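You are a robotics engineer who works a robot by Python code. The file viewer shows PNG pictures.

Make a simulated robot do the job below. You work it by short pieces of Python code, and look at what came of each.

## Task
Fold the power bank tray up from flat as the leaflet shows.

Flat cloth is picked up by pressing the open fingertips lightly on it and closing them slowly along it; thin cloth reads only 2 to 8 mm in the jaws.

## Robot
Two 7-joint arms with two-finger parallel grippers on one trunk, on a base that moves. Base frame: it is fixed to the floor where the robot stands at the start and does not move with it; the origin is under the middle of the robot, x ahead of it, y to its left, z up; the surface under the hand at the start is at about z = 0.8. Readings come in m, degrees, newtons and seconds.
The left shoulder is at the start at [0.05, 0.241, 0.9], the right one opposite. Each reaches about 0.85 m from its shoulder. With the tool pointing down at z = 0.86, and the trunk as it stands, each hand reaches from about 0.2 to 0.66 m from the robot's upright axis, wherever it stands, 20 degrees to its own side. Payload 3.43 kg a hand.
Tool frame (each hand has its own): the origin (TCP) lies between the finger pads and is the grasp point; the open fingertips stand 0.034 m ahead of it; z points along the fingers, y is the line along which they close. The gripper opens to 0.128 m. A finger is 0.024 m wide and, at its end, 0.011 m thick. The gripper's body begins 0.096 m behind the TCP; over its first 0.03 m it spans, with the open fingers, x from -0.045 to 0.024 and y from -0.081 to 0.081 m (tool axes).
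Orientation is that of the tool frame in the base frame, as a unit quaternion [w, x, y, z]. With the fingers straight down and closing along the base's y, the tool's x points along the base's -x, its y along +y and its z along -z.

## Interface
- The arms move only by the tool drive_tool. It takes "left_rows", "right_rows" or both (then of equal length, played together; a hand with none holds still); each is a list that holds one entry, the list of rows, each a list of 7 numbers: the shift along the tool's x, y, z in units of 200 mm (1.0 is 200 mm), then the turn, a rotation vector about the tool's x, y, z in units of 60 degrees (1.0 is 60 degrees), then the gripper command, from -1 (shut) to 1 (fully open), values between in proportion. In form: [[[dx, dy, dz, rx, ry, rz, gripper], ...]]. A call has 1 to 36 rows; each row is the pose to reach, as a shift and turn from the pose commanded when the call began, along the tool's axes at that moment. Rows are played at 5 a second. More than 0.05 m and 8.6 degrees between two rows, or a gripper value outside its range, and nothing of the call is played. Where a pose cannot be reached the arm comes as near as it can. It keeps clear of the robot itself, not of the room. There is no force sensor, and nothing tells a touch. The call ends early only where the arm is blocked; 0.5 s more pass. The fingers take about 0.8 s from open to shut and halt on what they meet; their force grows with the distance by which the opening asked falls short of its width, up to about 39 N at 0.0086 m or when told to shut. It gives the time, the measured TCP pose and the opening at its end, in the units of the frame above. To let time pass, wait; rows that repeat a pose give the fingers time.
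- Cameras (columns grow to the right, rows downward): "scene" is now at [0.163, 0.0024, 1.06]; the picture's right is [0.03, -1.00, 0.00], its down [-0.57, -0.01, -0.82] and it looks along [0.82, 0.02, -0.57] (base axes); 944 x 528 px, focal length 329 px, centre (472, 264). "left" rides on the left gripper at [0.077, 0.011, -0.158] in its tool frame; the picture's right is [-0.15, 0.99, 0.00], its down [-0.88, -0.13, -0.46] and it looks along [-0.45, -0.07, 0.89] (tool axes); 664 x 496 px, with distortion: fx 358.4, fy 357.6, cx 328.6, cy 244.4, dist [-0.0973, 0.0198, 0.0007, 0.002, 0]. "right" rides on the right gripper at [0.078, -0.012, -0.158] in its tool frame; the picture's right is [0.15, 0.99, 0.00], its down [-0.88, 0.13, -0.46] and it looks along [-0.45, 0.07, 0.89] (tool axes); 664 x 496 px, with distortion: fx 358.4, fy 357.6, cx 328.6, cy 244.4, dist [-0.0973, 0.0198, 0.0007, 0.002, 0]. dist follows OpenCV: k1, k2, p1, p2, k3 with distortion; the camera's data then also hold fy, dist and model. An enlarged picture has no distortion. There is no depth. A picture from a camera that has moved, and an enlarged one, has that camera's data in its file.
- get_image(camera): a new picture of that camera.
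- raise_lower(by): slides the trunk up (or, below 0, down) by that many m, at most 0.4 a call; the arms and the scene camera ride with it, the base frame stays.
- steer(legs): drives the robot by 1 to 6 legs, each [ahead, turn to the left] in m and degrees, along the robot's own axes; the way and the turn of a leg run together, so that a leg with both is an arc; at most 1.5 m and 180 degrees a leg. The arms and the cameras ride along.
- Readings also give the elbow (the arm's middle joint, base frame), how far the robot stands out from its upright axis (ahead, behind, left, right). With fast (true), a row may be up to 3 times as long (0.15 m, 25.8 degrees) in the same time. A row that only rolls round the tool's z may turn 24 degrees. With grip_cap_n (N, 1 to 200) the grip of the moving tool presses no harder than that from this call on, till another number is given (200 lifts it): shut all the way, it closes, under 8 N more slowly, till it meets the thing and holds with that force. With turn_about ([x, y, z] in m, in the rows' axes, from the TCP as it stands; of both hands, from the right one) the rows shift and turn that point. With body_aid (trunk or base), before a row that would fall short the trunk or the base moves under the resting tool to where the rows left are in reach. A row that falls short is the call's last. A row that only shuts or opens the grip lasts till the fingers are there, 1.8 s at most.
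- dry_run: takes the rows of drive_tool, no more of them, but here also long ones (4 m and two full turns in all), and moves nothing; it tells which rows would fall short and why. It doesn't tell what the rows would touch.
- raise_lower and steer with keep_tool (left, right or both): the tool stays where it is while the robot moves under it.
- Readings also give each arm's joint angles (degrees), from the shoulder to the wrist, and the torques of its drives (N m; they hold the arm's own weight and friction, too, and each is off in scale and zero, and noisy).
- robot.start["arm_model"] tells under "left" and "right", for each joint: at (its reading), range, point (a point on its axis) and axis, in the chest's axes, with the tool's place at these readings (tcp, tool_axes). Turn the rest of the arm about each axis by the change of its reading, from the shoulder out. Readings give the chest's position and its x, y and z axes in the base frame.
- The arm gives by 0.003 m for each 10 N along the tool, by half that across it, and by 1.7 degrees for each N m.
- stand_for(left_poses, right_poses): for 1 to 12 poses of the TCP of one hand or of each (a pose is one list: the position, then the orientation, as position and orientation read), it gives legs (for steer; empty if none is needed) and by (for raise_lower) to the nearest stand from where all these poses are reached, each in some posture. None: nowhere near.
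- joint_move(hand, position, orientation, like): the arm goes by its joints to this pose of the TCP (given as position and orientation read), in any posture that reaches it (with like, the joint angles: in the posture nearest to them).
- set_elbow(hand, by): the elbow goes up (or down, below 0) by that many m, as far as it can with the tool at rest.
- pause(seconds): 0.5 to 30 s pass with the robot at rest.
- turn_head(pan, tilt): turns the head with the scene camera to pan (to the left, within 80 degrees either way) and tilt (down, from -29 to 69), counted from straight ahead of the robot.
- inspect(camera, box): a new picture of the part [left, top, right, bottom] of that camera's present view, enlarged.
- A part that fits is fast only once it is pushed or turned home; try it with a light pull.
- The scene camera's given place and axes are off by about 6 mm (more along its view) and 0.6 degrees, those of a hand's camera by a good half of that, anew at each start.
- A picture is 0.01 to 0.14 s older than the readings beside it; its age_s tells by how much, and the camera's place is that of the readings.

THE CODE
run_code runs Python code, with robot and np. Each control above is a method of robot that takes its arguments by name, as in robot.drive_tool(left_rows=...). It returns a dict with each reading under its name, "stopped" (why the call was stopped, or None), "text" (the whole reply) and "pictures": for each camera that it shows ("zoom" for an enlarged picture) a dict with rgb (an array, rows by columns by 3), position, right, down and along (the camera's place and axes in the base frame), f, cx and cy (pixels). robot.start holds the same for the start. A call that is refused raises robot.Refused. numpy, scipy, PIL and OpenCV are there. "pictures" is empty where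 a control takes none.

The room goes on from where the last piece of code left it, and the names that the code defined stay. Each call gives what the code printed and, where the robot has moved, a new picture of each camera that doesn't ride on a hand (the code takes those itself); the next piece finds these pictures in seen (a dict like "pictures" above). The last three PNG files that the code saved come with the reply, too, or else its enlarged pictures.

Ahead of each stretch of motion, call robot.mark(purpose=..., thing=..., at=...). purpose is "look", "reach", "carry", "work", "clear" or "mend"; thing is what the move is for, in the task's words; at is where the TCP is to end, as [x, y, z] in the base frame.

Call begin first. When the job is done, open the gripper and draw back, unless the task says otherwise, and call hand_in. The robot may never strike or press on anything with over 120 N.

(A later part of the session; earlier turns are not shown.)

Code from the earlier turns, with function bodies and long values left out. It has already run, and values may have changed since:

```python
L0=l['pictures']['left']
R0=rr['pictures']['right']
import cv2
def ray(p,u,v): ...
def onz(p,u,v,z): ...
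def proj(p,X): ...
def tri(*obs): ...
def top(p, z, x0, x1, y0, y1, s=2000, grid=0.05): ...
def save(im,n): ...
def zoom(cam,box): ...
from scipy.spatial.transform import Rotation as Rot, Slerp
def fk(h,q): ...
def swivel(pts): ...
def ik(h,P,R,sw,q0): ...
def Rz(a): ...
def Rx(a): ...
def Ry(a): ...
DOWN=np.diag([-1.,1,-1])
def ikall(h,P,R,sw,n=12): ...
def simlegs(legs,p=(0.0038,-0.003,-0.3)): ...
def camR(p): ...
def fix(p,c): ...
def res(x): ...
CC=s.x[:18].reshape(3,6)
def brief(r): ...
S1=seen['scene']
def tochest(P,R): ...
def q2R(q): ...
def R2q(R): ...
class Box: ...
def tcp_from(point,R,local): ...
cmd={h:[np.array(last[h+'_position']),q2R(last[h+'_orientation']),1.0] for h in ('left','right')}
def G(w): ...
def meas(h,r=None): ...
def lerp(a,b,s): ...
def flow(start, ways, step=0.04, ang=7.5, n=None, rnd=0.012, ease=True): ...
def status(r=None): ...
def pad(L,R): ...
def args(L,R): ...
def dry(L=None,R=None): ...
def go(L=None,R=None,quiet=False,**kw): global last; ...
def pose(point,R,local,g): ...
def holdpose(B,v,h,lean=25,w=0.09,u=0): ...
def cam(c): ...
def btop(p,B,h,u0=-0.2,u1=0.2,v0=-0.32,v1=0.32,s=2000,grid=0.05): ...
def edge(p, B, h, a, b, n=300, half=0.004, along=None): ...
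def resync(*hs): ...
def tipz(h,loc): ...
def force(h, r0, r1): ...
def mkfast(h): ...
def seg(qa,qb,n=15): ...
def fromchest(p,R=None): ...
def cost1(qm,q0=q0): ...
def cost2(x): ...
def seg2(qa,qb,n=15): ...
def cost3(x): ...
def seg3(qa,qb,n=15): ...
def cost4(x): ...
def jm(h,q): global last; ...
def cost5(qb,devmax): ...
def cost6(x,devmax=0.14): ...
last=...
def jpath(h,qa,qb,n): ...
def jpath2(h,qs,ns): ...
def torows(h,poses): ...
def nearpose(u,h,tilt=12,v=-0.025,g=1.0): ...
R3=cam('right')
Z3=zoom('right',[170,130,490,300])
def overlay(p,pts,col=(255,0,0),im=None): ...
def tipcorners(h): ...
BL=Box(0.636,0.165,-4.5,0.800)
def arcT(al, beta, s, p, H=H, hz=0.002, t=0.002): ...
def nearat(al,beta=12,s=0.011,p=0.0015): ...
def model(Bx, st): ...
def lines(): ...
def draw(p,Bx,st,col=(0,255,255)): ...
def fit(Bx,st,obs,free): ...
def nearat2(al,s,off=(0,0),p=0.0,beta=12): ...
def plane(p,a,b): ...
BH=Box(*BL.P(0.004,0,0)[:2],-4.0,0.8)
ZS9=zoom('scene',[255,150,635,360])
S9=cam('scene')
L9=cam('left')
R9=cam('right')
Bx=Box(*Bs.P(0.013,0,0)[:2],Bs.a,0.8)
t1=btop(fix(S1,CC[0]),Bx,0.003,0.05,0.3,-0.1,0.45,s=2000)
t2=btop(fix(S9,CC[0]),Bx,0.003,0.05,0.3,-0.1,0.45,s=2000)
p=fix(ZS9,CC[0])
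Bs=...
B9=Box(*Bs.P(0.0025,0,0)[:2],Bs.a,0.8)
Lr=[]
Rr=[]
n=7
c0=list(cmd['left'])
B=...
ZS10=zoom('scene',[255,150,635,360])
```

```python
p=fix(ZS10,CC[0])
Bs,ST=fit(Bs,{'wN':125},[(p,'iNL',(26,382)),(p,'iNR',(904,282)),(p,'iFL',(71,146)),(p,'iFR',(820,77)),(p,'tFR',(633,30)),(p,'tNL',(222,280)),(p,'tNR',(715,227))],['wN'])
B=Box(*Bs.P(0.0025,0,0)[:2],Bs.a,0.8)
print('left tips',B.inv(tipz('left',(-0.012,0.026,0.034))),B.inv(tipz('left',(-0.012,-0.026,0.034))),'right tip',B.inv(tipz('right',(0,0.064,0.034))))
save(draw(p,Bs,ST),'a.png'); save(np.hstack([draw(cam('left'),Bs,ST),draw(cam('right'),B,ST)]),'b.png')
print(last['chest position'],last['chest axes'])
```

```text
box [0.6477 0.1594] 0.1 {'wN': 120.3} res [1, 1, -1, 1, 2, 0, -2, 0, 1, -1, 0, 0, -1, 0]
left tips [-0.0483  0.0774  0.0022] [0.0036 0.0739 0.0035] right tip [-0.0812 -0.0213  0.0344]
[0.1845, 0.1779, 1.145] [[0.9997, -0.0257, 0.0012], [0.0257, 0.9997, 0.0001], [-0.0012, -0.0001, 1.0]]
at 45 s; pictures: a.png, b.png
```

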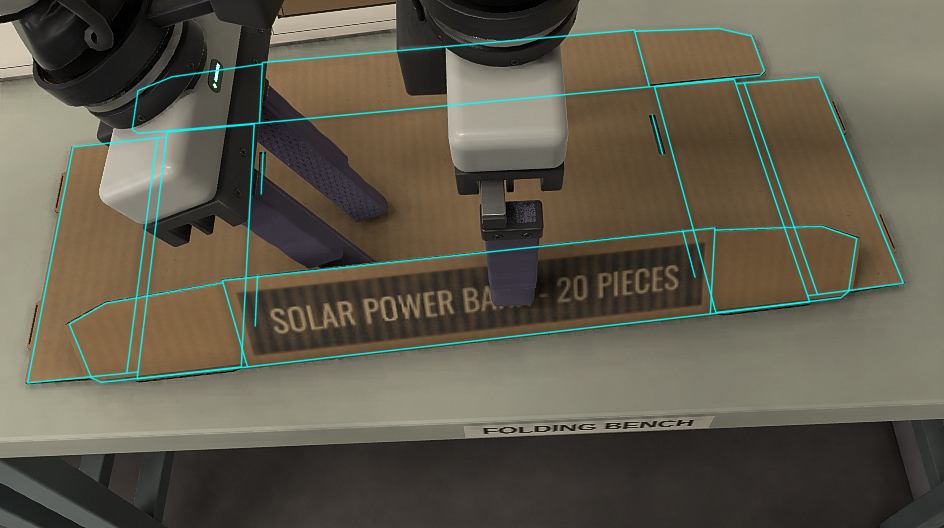

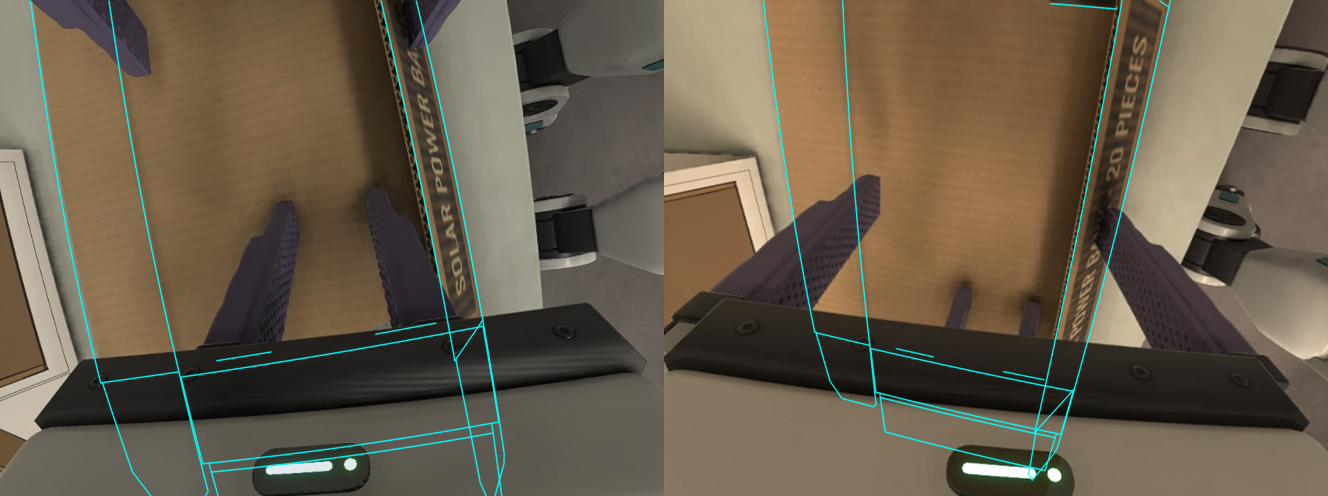

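```python
Rr=[nearat2(a,s) for a,s in ((114,0.022),(104,0.018),(92,0.015),(80,0.013),(68,0.013),(58,0.013),(52,0.013))]
c0=list(cmd['left']); Pm,Rm=meas('left')
relax=[np.r_[Pm[:2],c0[0][2]],Rm,c0[2]]
up=[np.r_[Pm[:2],Pm[2]+0.005],Rm,G(0.038)]
Lr=[lerp(c0,relax,0.5),relax,relax,relax,relax,relax,up]
Lr+=[lerp(up,holdpose(Bs,0.065,0.008,w=0.036),0.6),holdpose(Bs,0.065,0.006,w=0.036),holdpose(Bs,0.065,0.001,w=0.036),holdpose(Bs,0.065,-0.0035,w=0.036)]
robot.mark(purpose='mend',thing='hold on the floor of the tray',at=[float(x) for x in Lr[-1][0]])
go(L=Lr,R=Rr)
ZS11=zoom('scene',[255,150,635,360]); save(ZS11['rgb'],'a.png')
L11,R11=cam('left'),cam('right'); save(np.hstack([L11['rgb'],R11['rgb']]),'b.png')
```

```text
t 47.2 stopped None
  left [0.6471 0.2284 0.8395] err mm [-0.5  0.5  7.1] deg [-0.16 -0.28  0.13] gap 0.0369 
      q [103.1, 30.3, -125.9, 98.7, -64.8, 38.1, -37.3] tq [8.12, -0.63, 1.39, -1.58, -0.89, -0.62, -0.06] elb [0.5167, 0.5527, 1.1975]
  right [0.5744 0.1355 0.8822] err mm [0.9 0.2 0.3] deg [-0.02 -0.02  0.07] gap 0.1281 
      q [81.4, 21.1, -88.5, 115.2, 70.3, -92.4, 1.8] tq [12.61, 0.11, 7.44, 0.71, -0.14, -0.09, 0.05] elb [0.5205, -0.1648, 1.1057]
at 47 s; pictures: scene, a.png, b.png
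```

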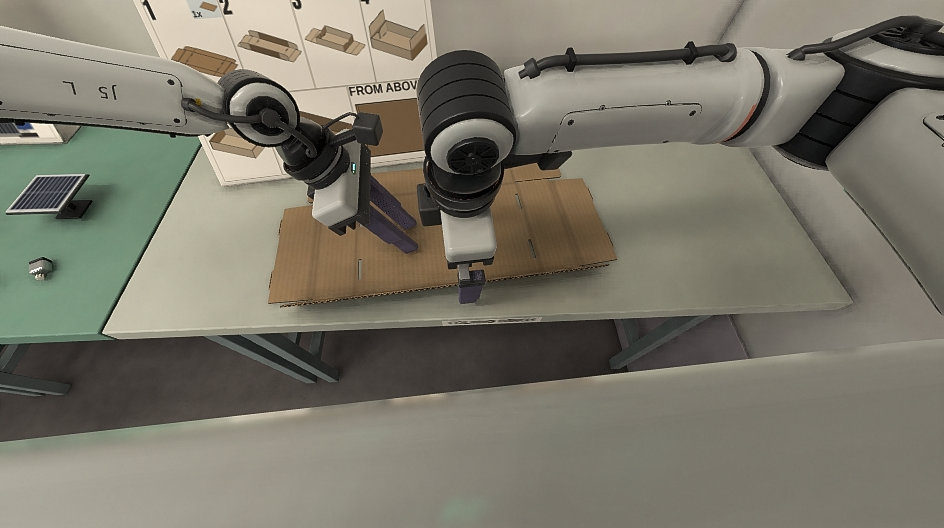

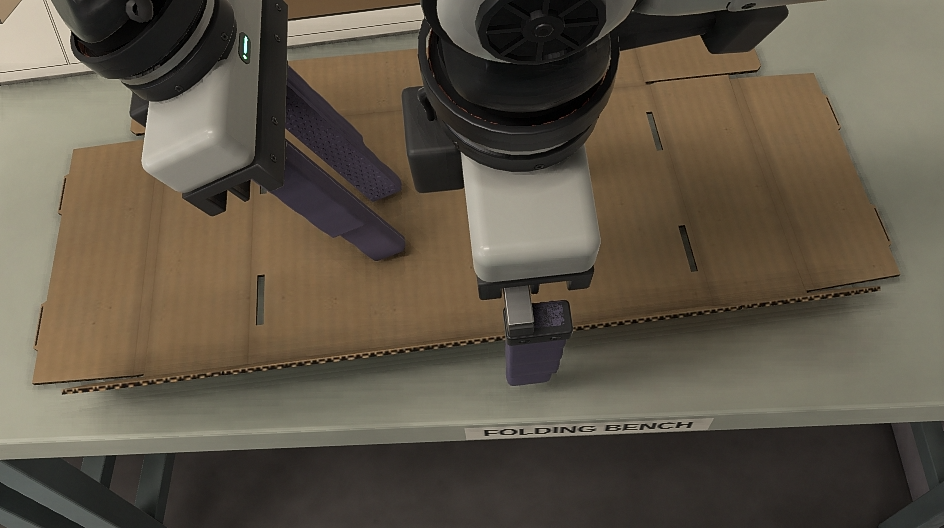

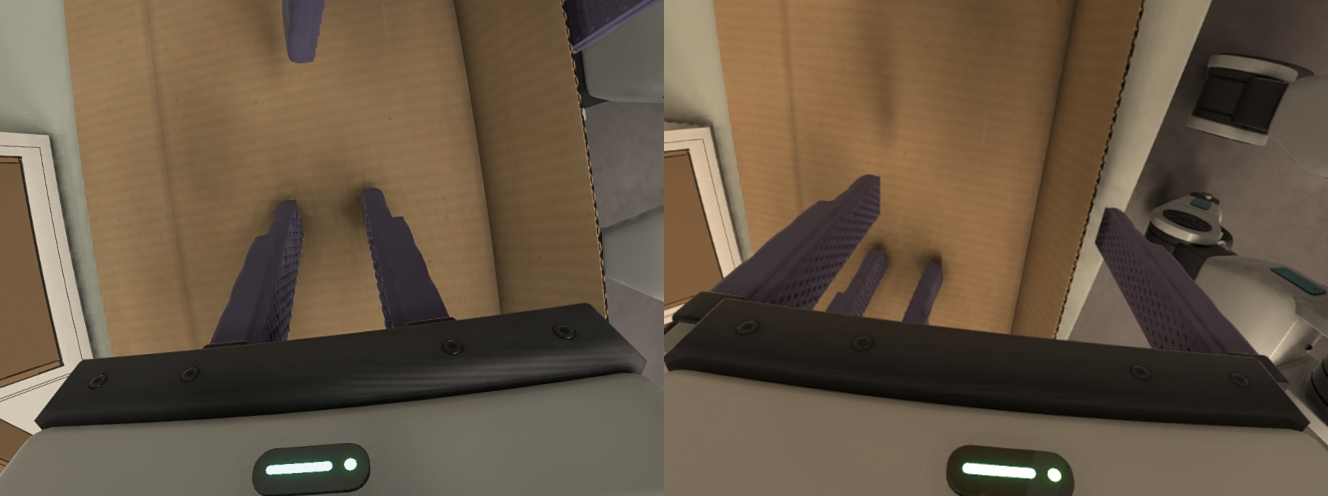

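```python
p=fix(ZS11,CC[0])
Bs,ST=fit(Bs,{'wN':65},[(p,'iNL',(33,383)),(p,'iNR',(899,274)),(p,'iFL',(73,149)),(p,'iFR',(814,73)),(p,'tNL',(222,369)),(p,'tNR',(728,304))],['wN'])
B=Box(*Bs.P(0.0025,0,0)[:2],Bs.a,0.8)
print('left tips',B.inv(tipz('left',(-0.012,0.0235,0.034))),B.inv(tipz('left',(-0.012,-0.0235,0.034))),'right tip',B.inv(tipz('right',(0,0.064,0.034))))
save(np.hstack([draw(L11,Bs,ST),draw(R11,B,ST)]),'b.png')
```

```text
box [0.6525 0.1603] 0.78 {'wN': 63.0} res [-1, -1, -2, 1, 0, -1, -3, 0, -3, -1, 9, 0]
left tips [-0.0303  0.0648  0.0035] [0.0167 0.0644 0.0037] right tip [-0.1364 -0.0231  0.0356]
at 47 s; pictures: b.png
```

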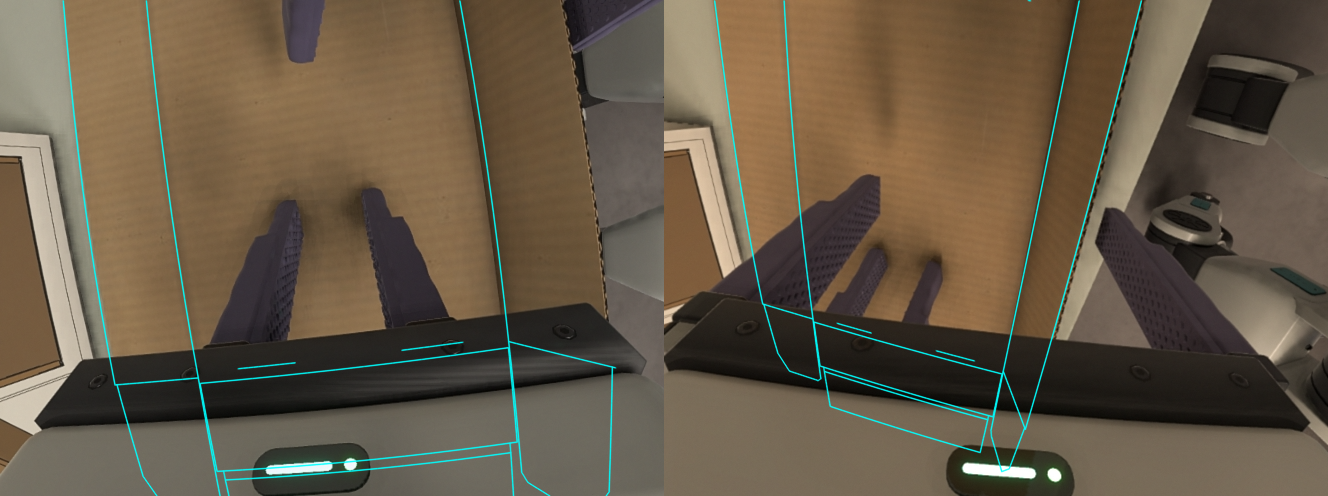

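```python
robot.mark(purpose='work',thing='near long wall of the tray',at=[float(x) for x in nearat2(153,0.012)[0]])
go(R=[nearat2(a,0.012,p=0.002) for a in (60,72,85,98,110,122,133,143,150,153)])
ZS12=zoom('scene',[255,150,635,360]); save(ZS12['rgb'],'a.png')
L12,R12=cam('left'),cam('right'); save(np.hstack([L12['rgb'],R12['rgb']]),'b.png')
print('tip',B.inv(tipz('right',(0,0.064,0.034))))
```

```text
t 49.5 stopped None
  left [0.6505 0.2261 0.8391] err mm [ 2.9 -1.8  6.7] deg [-0.16 -0.56  0.36] gap 0.0362 
      q [103.0, 30.1, -126.0, 98.4, -64.9, 37.9, -37.2] tq [7.74, -0.65, 1.38, 0.31, -0.23, 0.31, -0.14] elb [0.5193, 0.5531, 1.1982]
  right [0.6545 0.1379 0.8777] err mm [-2.6  1.6  7.3] deg [-0.23  1.69  0.51] gap 0.1281 
      q [81.5, 18.3, -87.1, 96.4, 72.2, -88.7, -14.8] tq [10.99, -0.83, 5.0, -0.72, -1.21, 1.62, 0.25] elb [0.5278, -0.1526, 1.104]
tip [-0.0577 -0.023   0.0328]
at 50 s; pictures: scene, a.png, b.png
```

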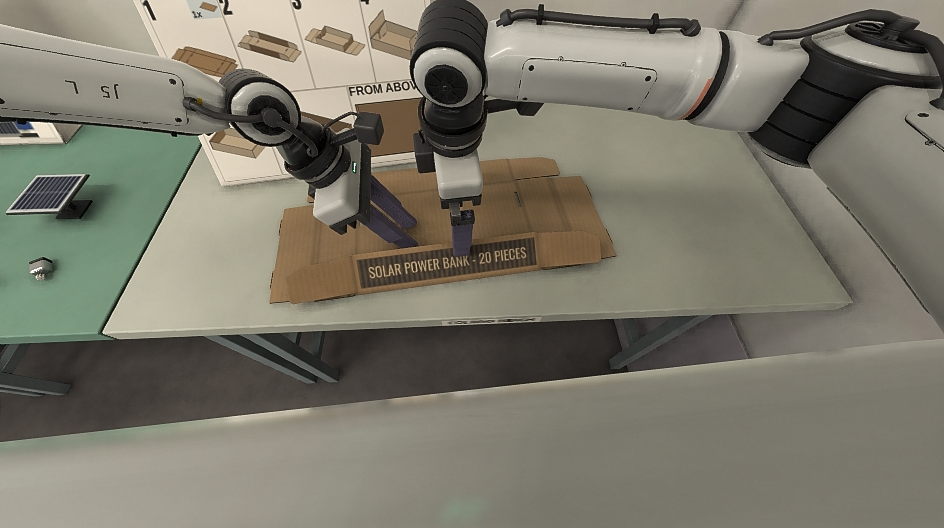

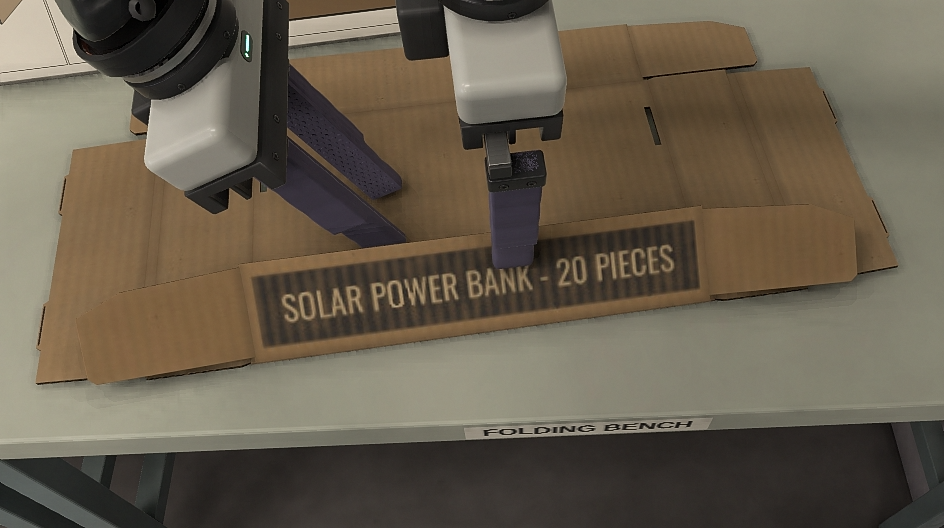

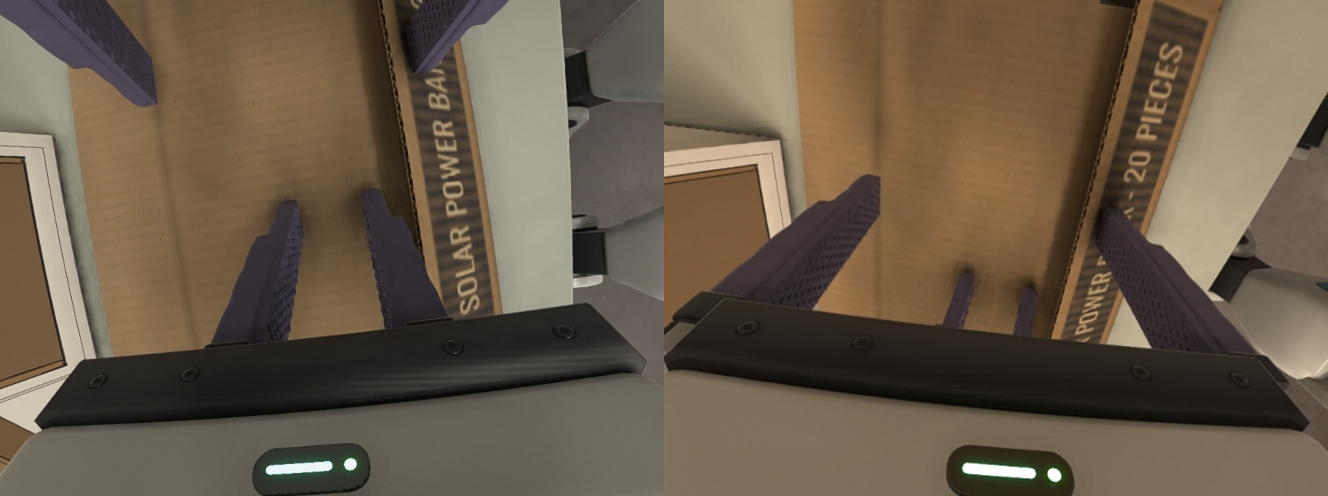

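```python
p=fix(ZS12,CC[0])
Bs,ST=fit(Bs,{'wN':140},[(p,'iNL',(36,383)),(p,'iNR',(897,266)),(p,'iFL',(72,150)),(p,'iFR',(809,68)),(p,'tFR',(626,25)),(p,'tNL',(238,267)),(p,'tNR',(702,208)),(p,'ecNL',(78,320)),(p,'ecNR',(854,223)),(p,'ebNL',(115,294)),(p,'ebNR',(823,206))],['wN','eNL','eNR'])
B=Box(*Bs.P(0.0025,0,0)[:2],Bs.a,0.8)
print('right tip',B.inv(tipz('right',(0,0.064,0.034))),'left',B.inv(tipz('left',(-0.012,0.0235,0.034))))
save(draw(p,Bs,ST),'a.png'); save(np.hstack([draw(L12,Bs,ST),draw(R12,B,ST)]),'b.png')
save(zoom('scene',[265,245,385,315])['rgb'],'c.png')
```

```text
box [0.6551 0.1584] 1.57 {'wN': 136.8, 'eNL': -9.1, 'eNR': -16.9} res [1, 0, 0, 0, 2, -1, 0, -2, 1, -1, -2, -1, 2, -1, 0, 1, 2, 1, 3, 2, -8, 3]
right tip [-0.0606 -0.0203  0.0328] left [-0.0285  0.0647  0.003 ]
at 50 s; pictures: a.png, b.png, c.png
```

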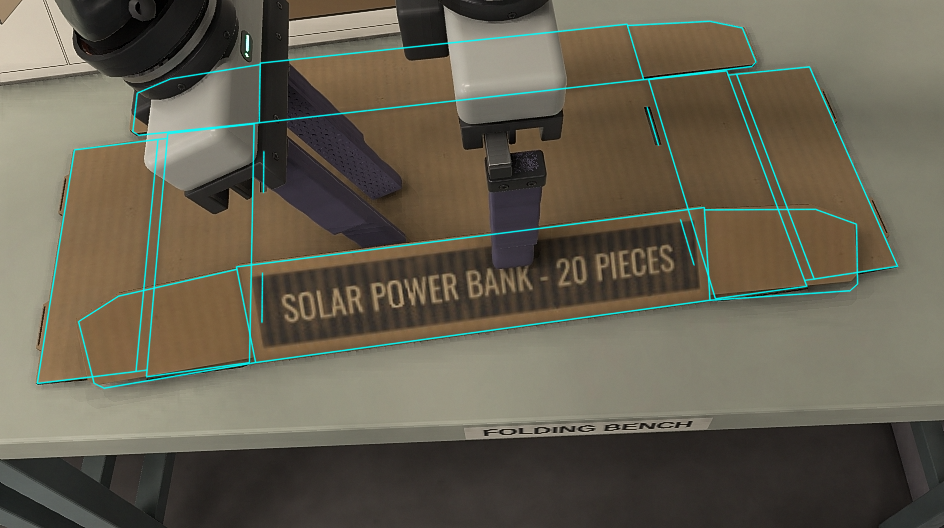

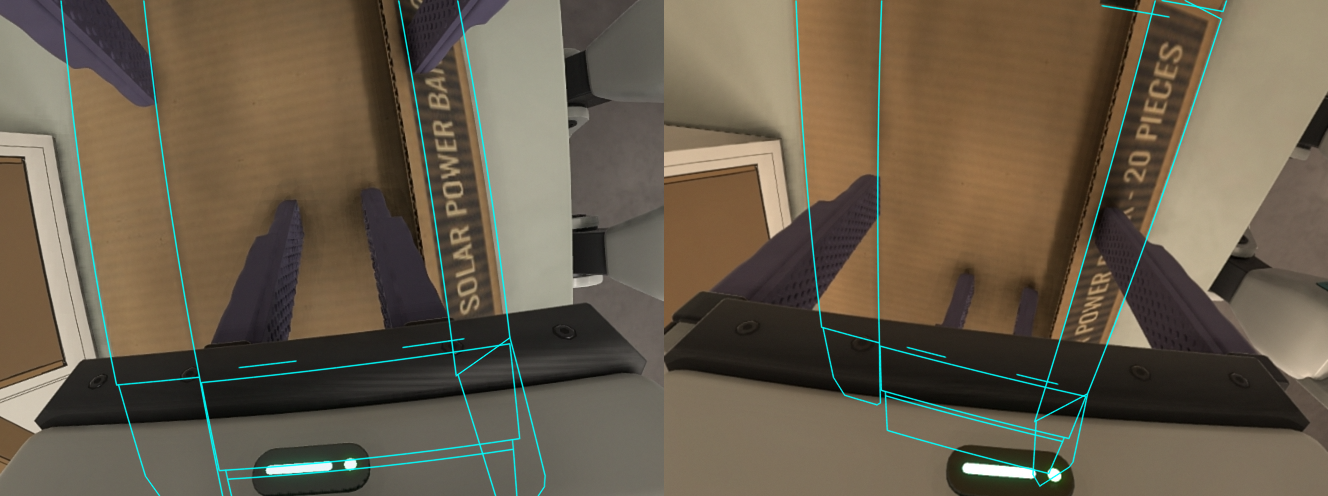

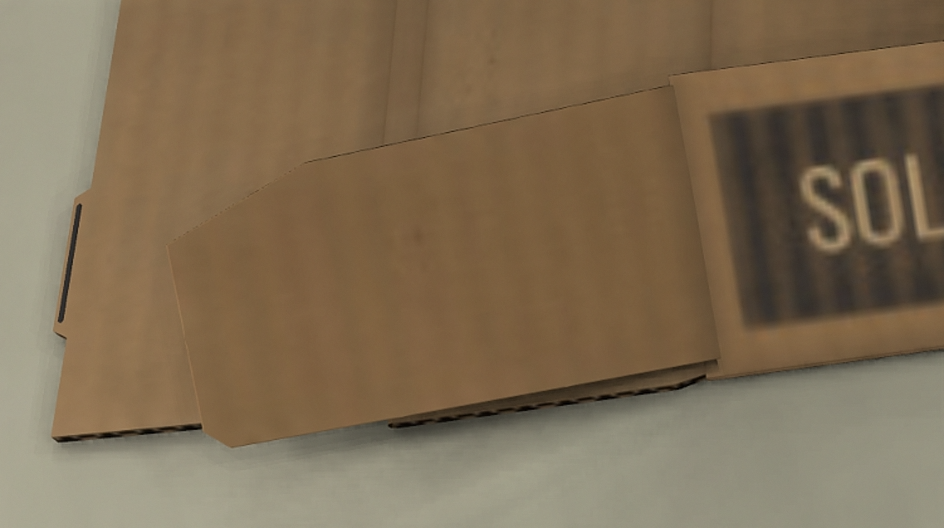

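```python
r_c=last
go(R=[nearat2(a,0.013) for a in (138,125,110,96,84,75,70)])
print('F at overfold',force('right',last,r_c))
ZS13=zoom('scene',[255,150,635,360]); save(ZS13['rgb'],'a.png')
L13,R13=cam('left'),cam('right'); save(np.hstack([L13['rgb'],R13['rgb']]),'b.png')
```

```text
t 51.9 stopped None
  left [0.6506 0.2261 0.8391] err mm [ 3.  -1.8  6.7] deg [-0.24 -0.48  0.34] gap 0.0362 
      q [103.2, 30.2, -125.9, 98.6, -64.8, 38.0, -37.2] tq [7.37, -0.5, 1.16, -0.37, -0.54, 0.15, -0.16] elb [0.5193, 0.5531, 1.1982]
  right [0.5998 0.1338 0.8921] err mm [2.2 1.  0.6] deg [-0.24  0.07 -0.05] gap 0.1281 
      q [82.9, 21.3, -87.2, 111.1, 72.1, -91.9, -4.0] tq [12.82, -0.57, 7.73, 0.19, -0.1, -0.04, 0.03] elb [0.5223, -0.1661, 1.1164]
F at overfold [-7.3694 -4.9163 12.5369]
at 52 s; pictures: scene, a.png, b.png
```

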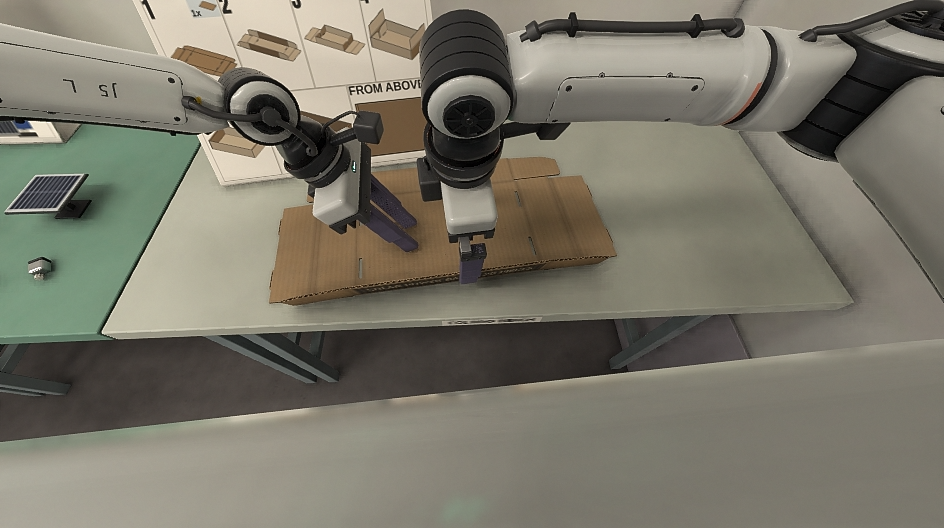

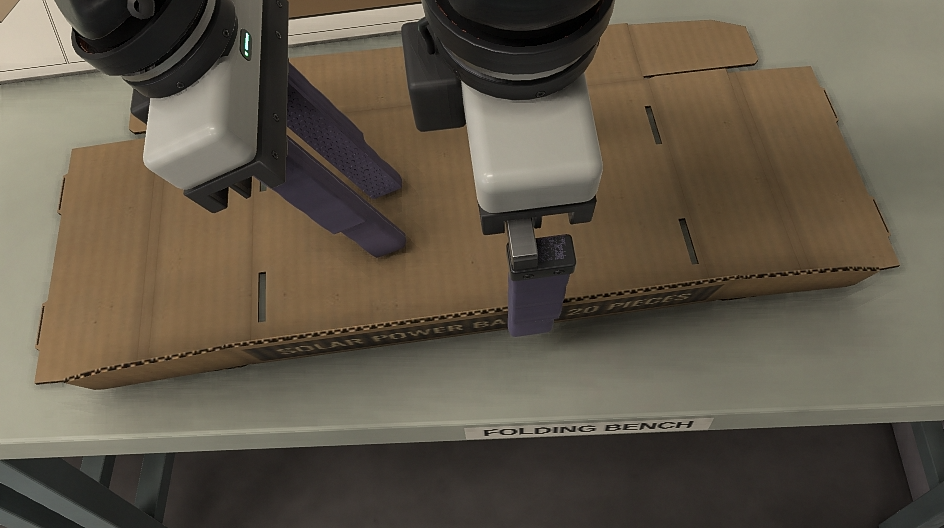

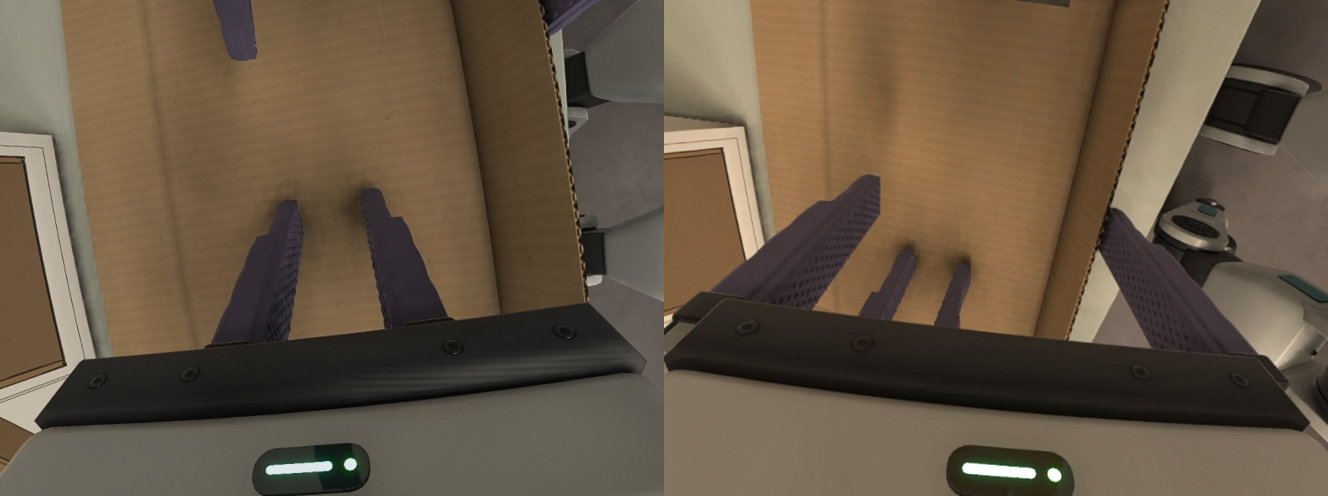

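```python
p=fix(ZS13,CC[0])
Bs,ST=fit(Bs,{'wN':78},[(p,'iNL',(35,383)),(p,'iNR',(899,265)),(p,'iFL',(71,149)),(p,'iFR',(810,66)),(p,'tFR',(627,23)),(p,'tNL',(228,344)),(p,'tNR',(724,276)),(p,'ecNL',(66,380)),(p,'ecNR',(879,268))],['wN','eNL','eNR'])
B=Box(*Bs.P(0.0025,0,0)[:2],Bs.a,0.8)
print('right tip',B.inv(tipz('right',(0,0.064,0.034))))
save(draw(p,Bs,ST),'a.png'); save(np.hstack([draw(L13,Bs,ST),draw(R13,B,ST)]),'b.png')
save(zoom('right',[390,170,490,290])['rgb'],'c.png')
```

```text
box [0.6551 0.1588] 1.59 {'wN': 74.7, 'eNL': -2.9, 'eNR': -2.6} res [0, 0, -1, 1, 1, 0, -1, 0, -1, 0, -6, 0, 12, -2, 0, 0, -5, 1]
right tip [-0.1141 -0.0236  0.0456]
at 52 s; pictures: a.png, b.png, c.png
```

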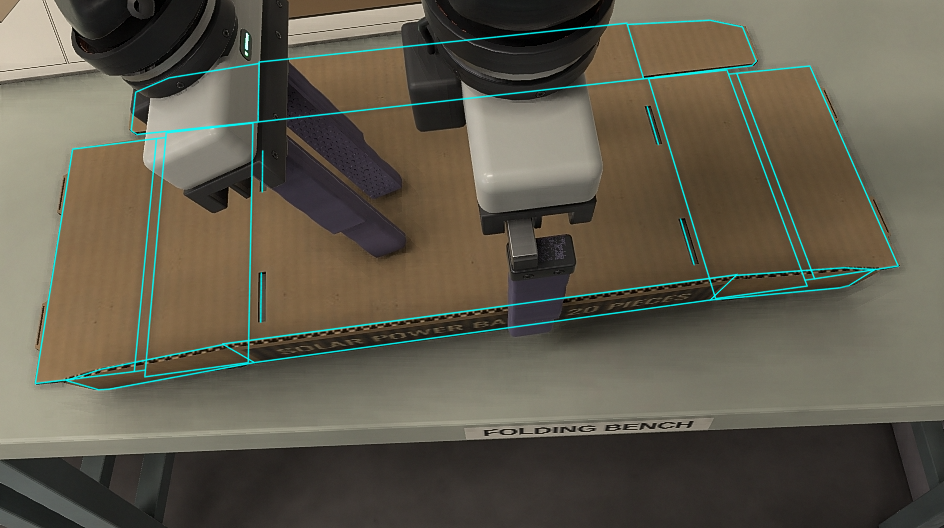

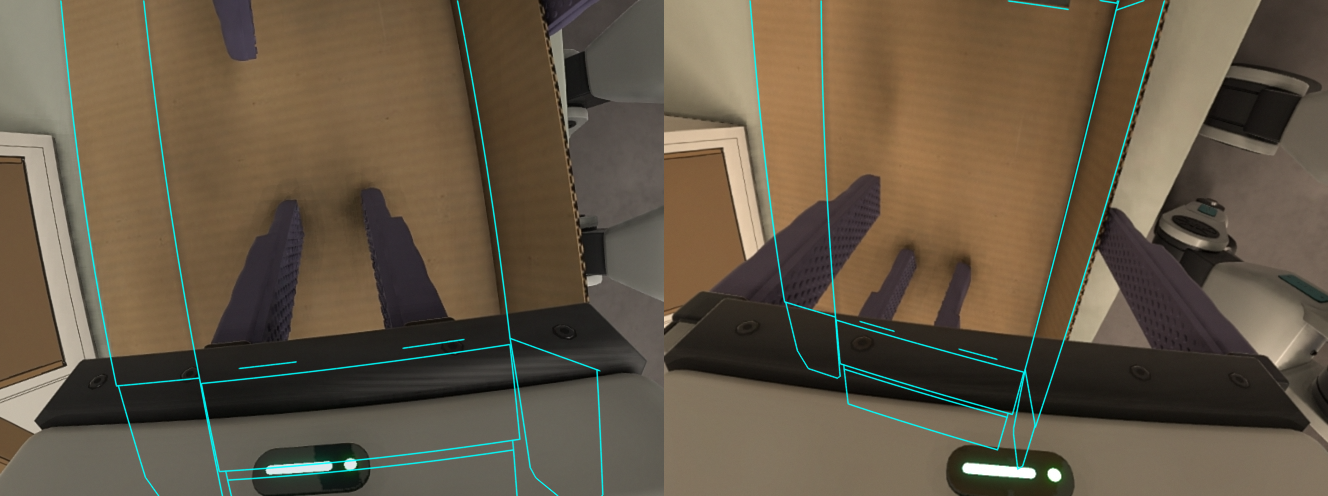

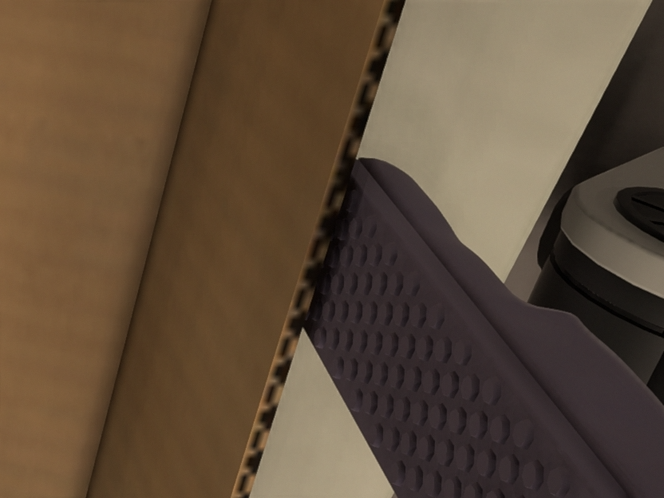

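```python
def farpose(u,h,tilt=3,v=-0.02,g=1.0,Bx=None): 
    Bx=Bx or B; return pose(Bx.P(u,v,h),Bx.R@Ry(tilt)@Rz(90)@DOWN,(0,-0.064,0.034),g)
Bt=Box(*B.P(-0.029,0,0)[:2],B.a,0.8)
c0=list(cmd['left']); Pm,Rm=meas('left')
light=[np.r_[Pm[:2],Pm[2]-0.0028],Rm,c0[2]]; end=[light[0]+B.R@np.array([-0.031,0,0]),Rm,c0[2]]
Lr=[lerp(c0,light,0.5),light,light]+[lerp(light,end,s) for s in (0.15,0.4,0.65,0.88,1.0)]
w1=nearpose(-0.12,0.078,12,v=-0.024); w2=farpose(0.095,0.075,-3,Bx=Bt); w3=farpose(0.165,0.03,3,Bx=Bt)
Rr=flow(cmd['right'],[w1,nearpose(-0.10,0.085,9,v=-0.024),w2,w3],step=0.022)
print(len(Rr),dry(Lr,Rr))
robot.mark(purpose='reach',thing='far long wall of the tray',at=[float(x) for x in farpose(0.16,0,Bx=Bt)[0]])
go(L=Lr,R=Rr)
ZS14=zoom('scene',[255,150,635,360]); save(ZS14['rgb'],'a.png')
L14,R14=cam('left'),cam('right'); save(np.hstack([L14['rgb'],R14['rgb']]),'b.png')
```

```text
11 every row is in reach
t 54.6 stopped None
  left [0.6231 0.2237 0.8395] err mm [ 3.5 -1.5  3.2] deg [-0.25 -0.57  0.04] gap 0.036 
      q [104.4, 32.0, -126.6, 106.0, -72.4, 35.4, -28.5] tq [8.89, -0.67, 2.47, 0.83, 0.18, 0.43, -0.02] elb [0.5098, 0.5629, 1.2033]
  right [0.7316 0.1417 0.866 ] err mm [-0.4  0.7 -1.3] deg [-0.12  0.08  0.2 ] gap 0.1281 
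      q [81.8, 4.0, -84.0, 55.8, 82.4, -92.1, -41.9] tq [16.49, 0.18, 5.97, 0.9, -0.08, -0.01, 0.1] elb [0.536, -0.0737, 1.1045]
at 55 s; pictures: scene, a.png, b.png
```

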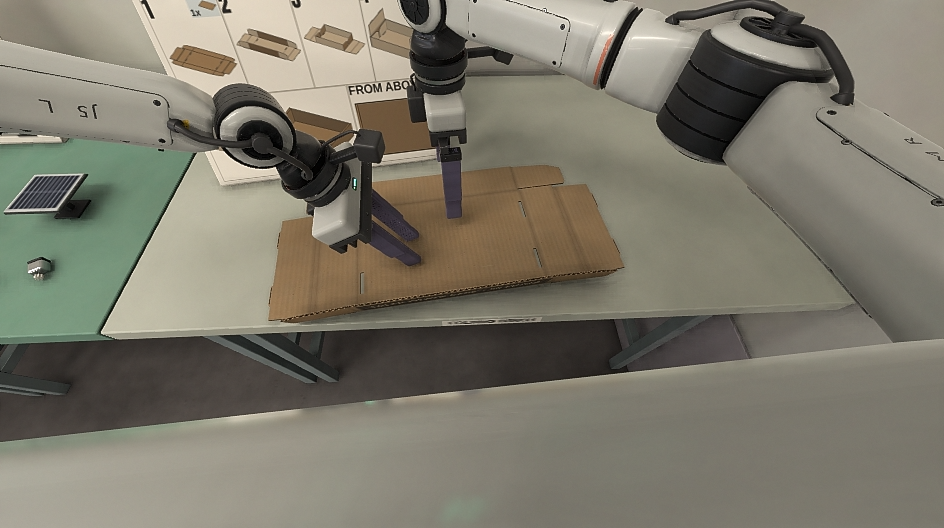

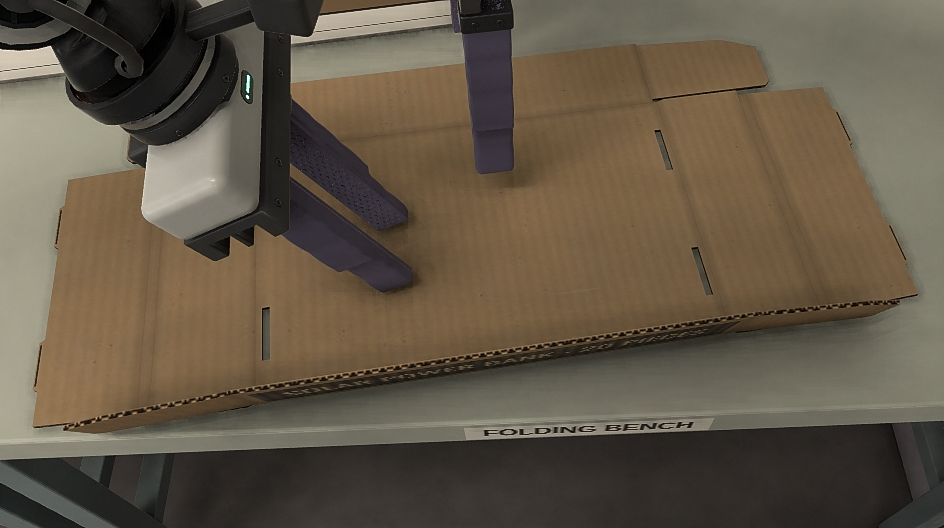

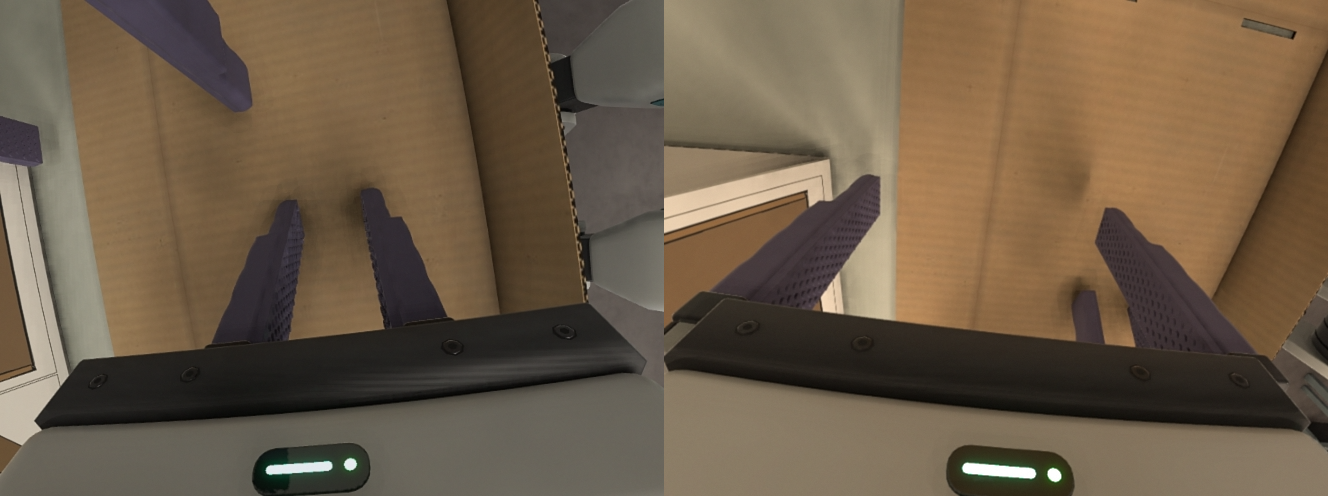

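```python
p=fix(ZS14,CC[0])
Bs,ST=fit(Bs,ST,[(p,'iNL',(33,427)),(p,'iNR',(917,294)),(p,'iFL',(68,180)),(p,'iFR',(822,87)),(p,'tFR',(635,44)),(p,'tNL',(222,394)),(p,'tNR',(745,314))],['wN'])
print('right cam far edge',[(round(edge(R14,Bs,0.003,(0.145,v),(0.172,v))[0],4)) for v in (-0.10,-0.06,-0.02,0.01,0.04)])
print('left cam far edge',[(round(edge(L14,Bs,0.003,(0.145,v),(0.170,v))[0],4)) for v in (0.0,0.04,0.08)])
print('left tips',Bs.inv(tipz('left',(-0.012,0.0235,0.034))),Bs.inv(tipz('left',(-0.012,-0.0235,0.034))),'right tip',Bs.inv(tipz('right',(0,-0.064,0.034))),Bs.inv(tipz('right',(0,0.064,0.034))))
Z=zoom('right',[160,130,320,260]); save(overlay(Z,tipcorners('right')),'a.png')
```

```text
box [0.6298 0.1573] 2.01 {'wN': 73.0} res [-3, -1, -3, 2, -1, -1, -2, 1, -2, 0, 2, -2, 8, 0]
right cam far edge [np.float64(0.1616), np.float64(0.1613), np.float64(0.1612), np.float64(0.1607), np.float64(0.1605)]
left cam far edge [np.float64(0.1556), np.float64(0.1551), np.float64(0.1545)]
left tips [-0.0273  0.0634  0.0032] [0.0196 0.0622 0.0041] right tip [ 0.1632 -0.0195  0.0286] [ 0.0354 -0.0189  0.0355]
at 55 s; pictures: a.png
```

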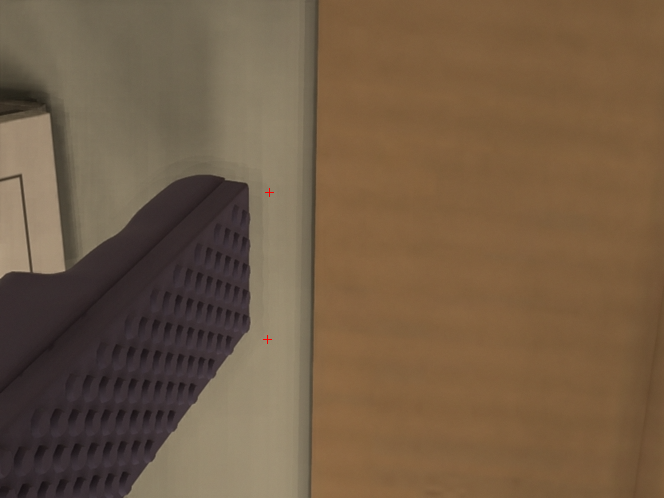

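```python
rr=robot.get_image(camera='right'); print(rr.keys()); print(rr['text'][:400])
p=rr['pictures']['right']; P,R=meas('right')
print('cam in tool frame',R.T@(p['position']-P), R.T@(R14['position']-P), R.T@(Z['position']-P))
print(R.T@camR(p))
```

```text
dict_keys(['stopped', 'text', 'taken', 'pictures'])
taken
cam in tool frame [ 0.0773 -0.0134 -0.1585] [ 0.0773 -0.0134 -0.1585] [ 0.0773 -0.0134 -0.1585]
[[ 0.1476 -0.8805 -0.4504]
 [ 0.9891  0.131   0.0681]
 [-0.001  -0.4556  0.8903]]
at 55 s; pictures: none, as the robot has not moved
```

```python
def orth(R): U,_,Vt=np.linalg.svd(R); return U@Vt
MT={}
for h,p in (('left',L0),('right',R0)):
    P,R=np.array(robot.start[h+'_position']),q2R(robot.start[h+'_orientation']); MT[h]=(R.T@(p['position']-P),R.T@orth(camR(p))); print(h,MT[h][0])
def toolfrom(h,p):
    R=orth(camR(p))@MT[h][1].T; return p['position']-R@MT[h][0],R
for nm,pp in (('R3',R3),('R14',R14),('Z',Z)):
    print(nm,toolfrom('right',pp)[0])
print(meas('right')[0], np.degrees(Rot.from_matrix(toolfrom('right',Z)[1]@meas('right')[1].T).as_rotvec()))
for nm,pp in (('Z3',Z3),('Z',Z)):
    P,R=toolfrom('right',pp); print(nm,pp['f'],pp['cx'],pp['cy'],[proj(pp,P+R@np.array([x,y,0.034])).round() for y in (-0.064,0.064) for x in (0.012,-0.012)])
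P,R=toolfrom('right',R14); print([proj(R14,P+R@np.array([x,y,0.034])).round(1) for y in (-0.064,0.064) for x in (0.012,-0.012)])
im=cv2.resize(R14['rgb'][150:270,160:480],None,fx=4,fy=4,interpolation=cv2.INTER_CUBIC)
for y in (-0.064,0.064):
    for x in (0.012,-0.012):
        u,v=proj(R14,P+R@np.array([x,y,0.034])); cv2.drawMarker(im,(int((u-160+.5)*4),int((v-150+.5)*4)),(255,0,0),cv2.MARKER_CROSS,9,1)
save(im,'a.png')
```

```text
left [ 0.0769  0.012  -0.1597]
right [ 0.0763 -0.0122 -0.16  ]
R3 [0.5162 0.1285 0.9051]
R14 [0.7326 0.1408 0.8645]
Z [0.7326 0.1408 0.8645]
[0.7316 0.1417 0.866 ] [ 0.0306  0.0565 -0.0078]
Z3 721.8 330.0 310.8 [array([109., 171.]), array([108., 251.]), array([560., 235.]), array([537., 309.])]
Z 1325.0 670.8 439.1 [array([265., 182.]), array([263., 329.]), array([1093.,  301.]), array([1050.,  436.])]
[array([220.4, 176.1]), array([219.6, 215.2]), array([441.7, 207.4]), array([430.6, 243.7])]
at 55 s; pictures: a.png
```

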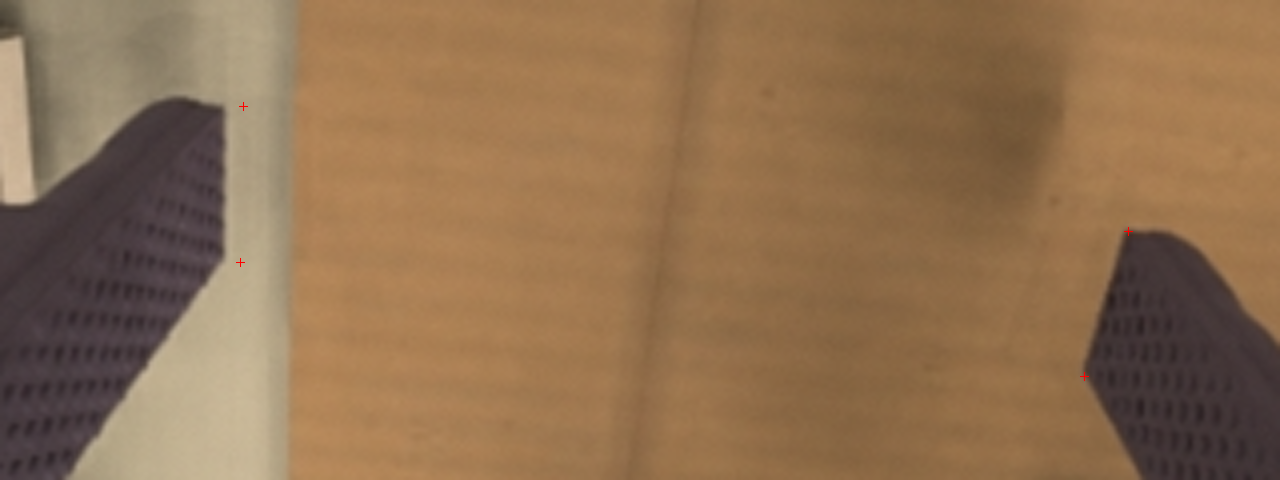

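```python
MT['left']=(np.array([0.077,0.011,-0.158]),MT['left'][1]); MT['right']=(np.array([0.078,-0.012,-0.158]),MT['right'][1])
ZLa=zoom('left',[250,160,420,280]); ZRa=zoom('right',[400,180,500,270]); ZRb=zoom('right',[430,0,660,110])
im=ZLa['rgb'].copy(); P,R=toolfrom('left',ZLa); w=last['left_finger_gap']/2+0.0007
save(overlay(ZLa,[P+R@np.array([x,y,0.034]) for y in (-w,w) for x in (0.012,-0.012)]),'a.png')
print([proj(ZLa,P+R@np.array([x,y,0.034])).round() for y in (-w,w) for x in (0.012,-0.012)])
save(np.hstack([ZRa['rgb'],ZRb['rgb']]),'b.png')
ZSa=zoom('scene',[490,185,570,280]); save(ZSa['rgb'],'c.png')
```

```text
[array([175., 166.]), array([205., 313.]), array([430., 130.]), array([447., 280.])]
at 55 s; pictures: a.png, b.png, c.png
```

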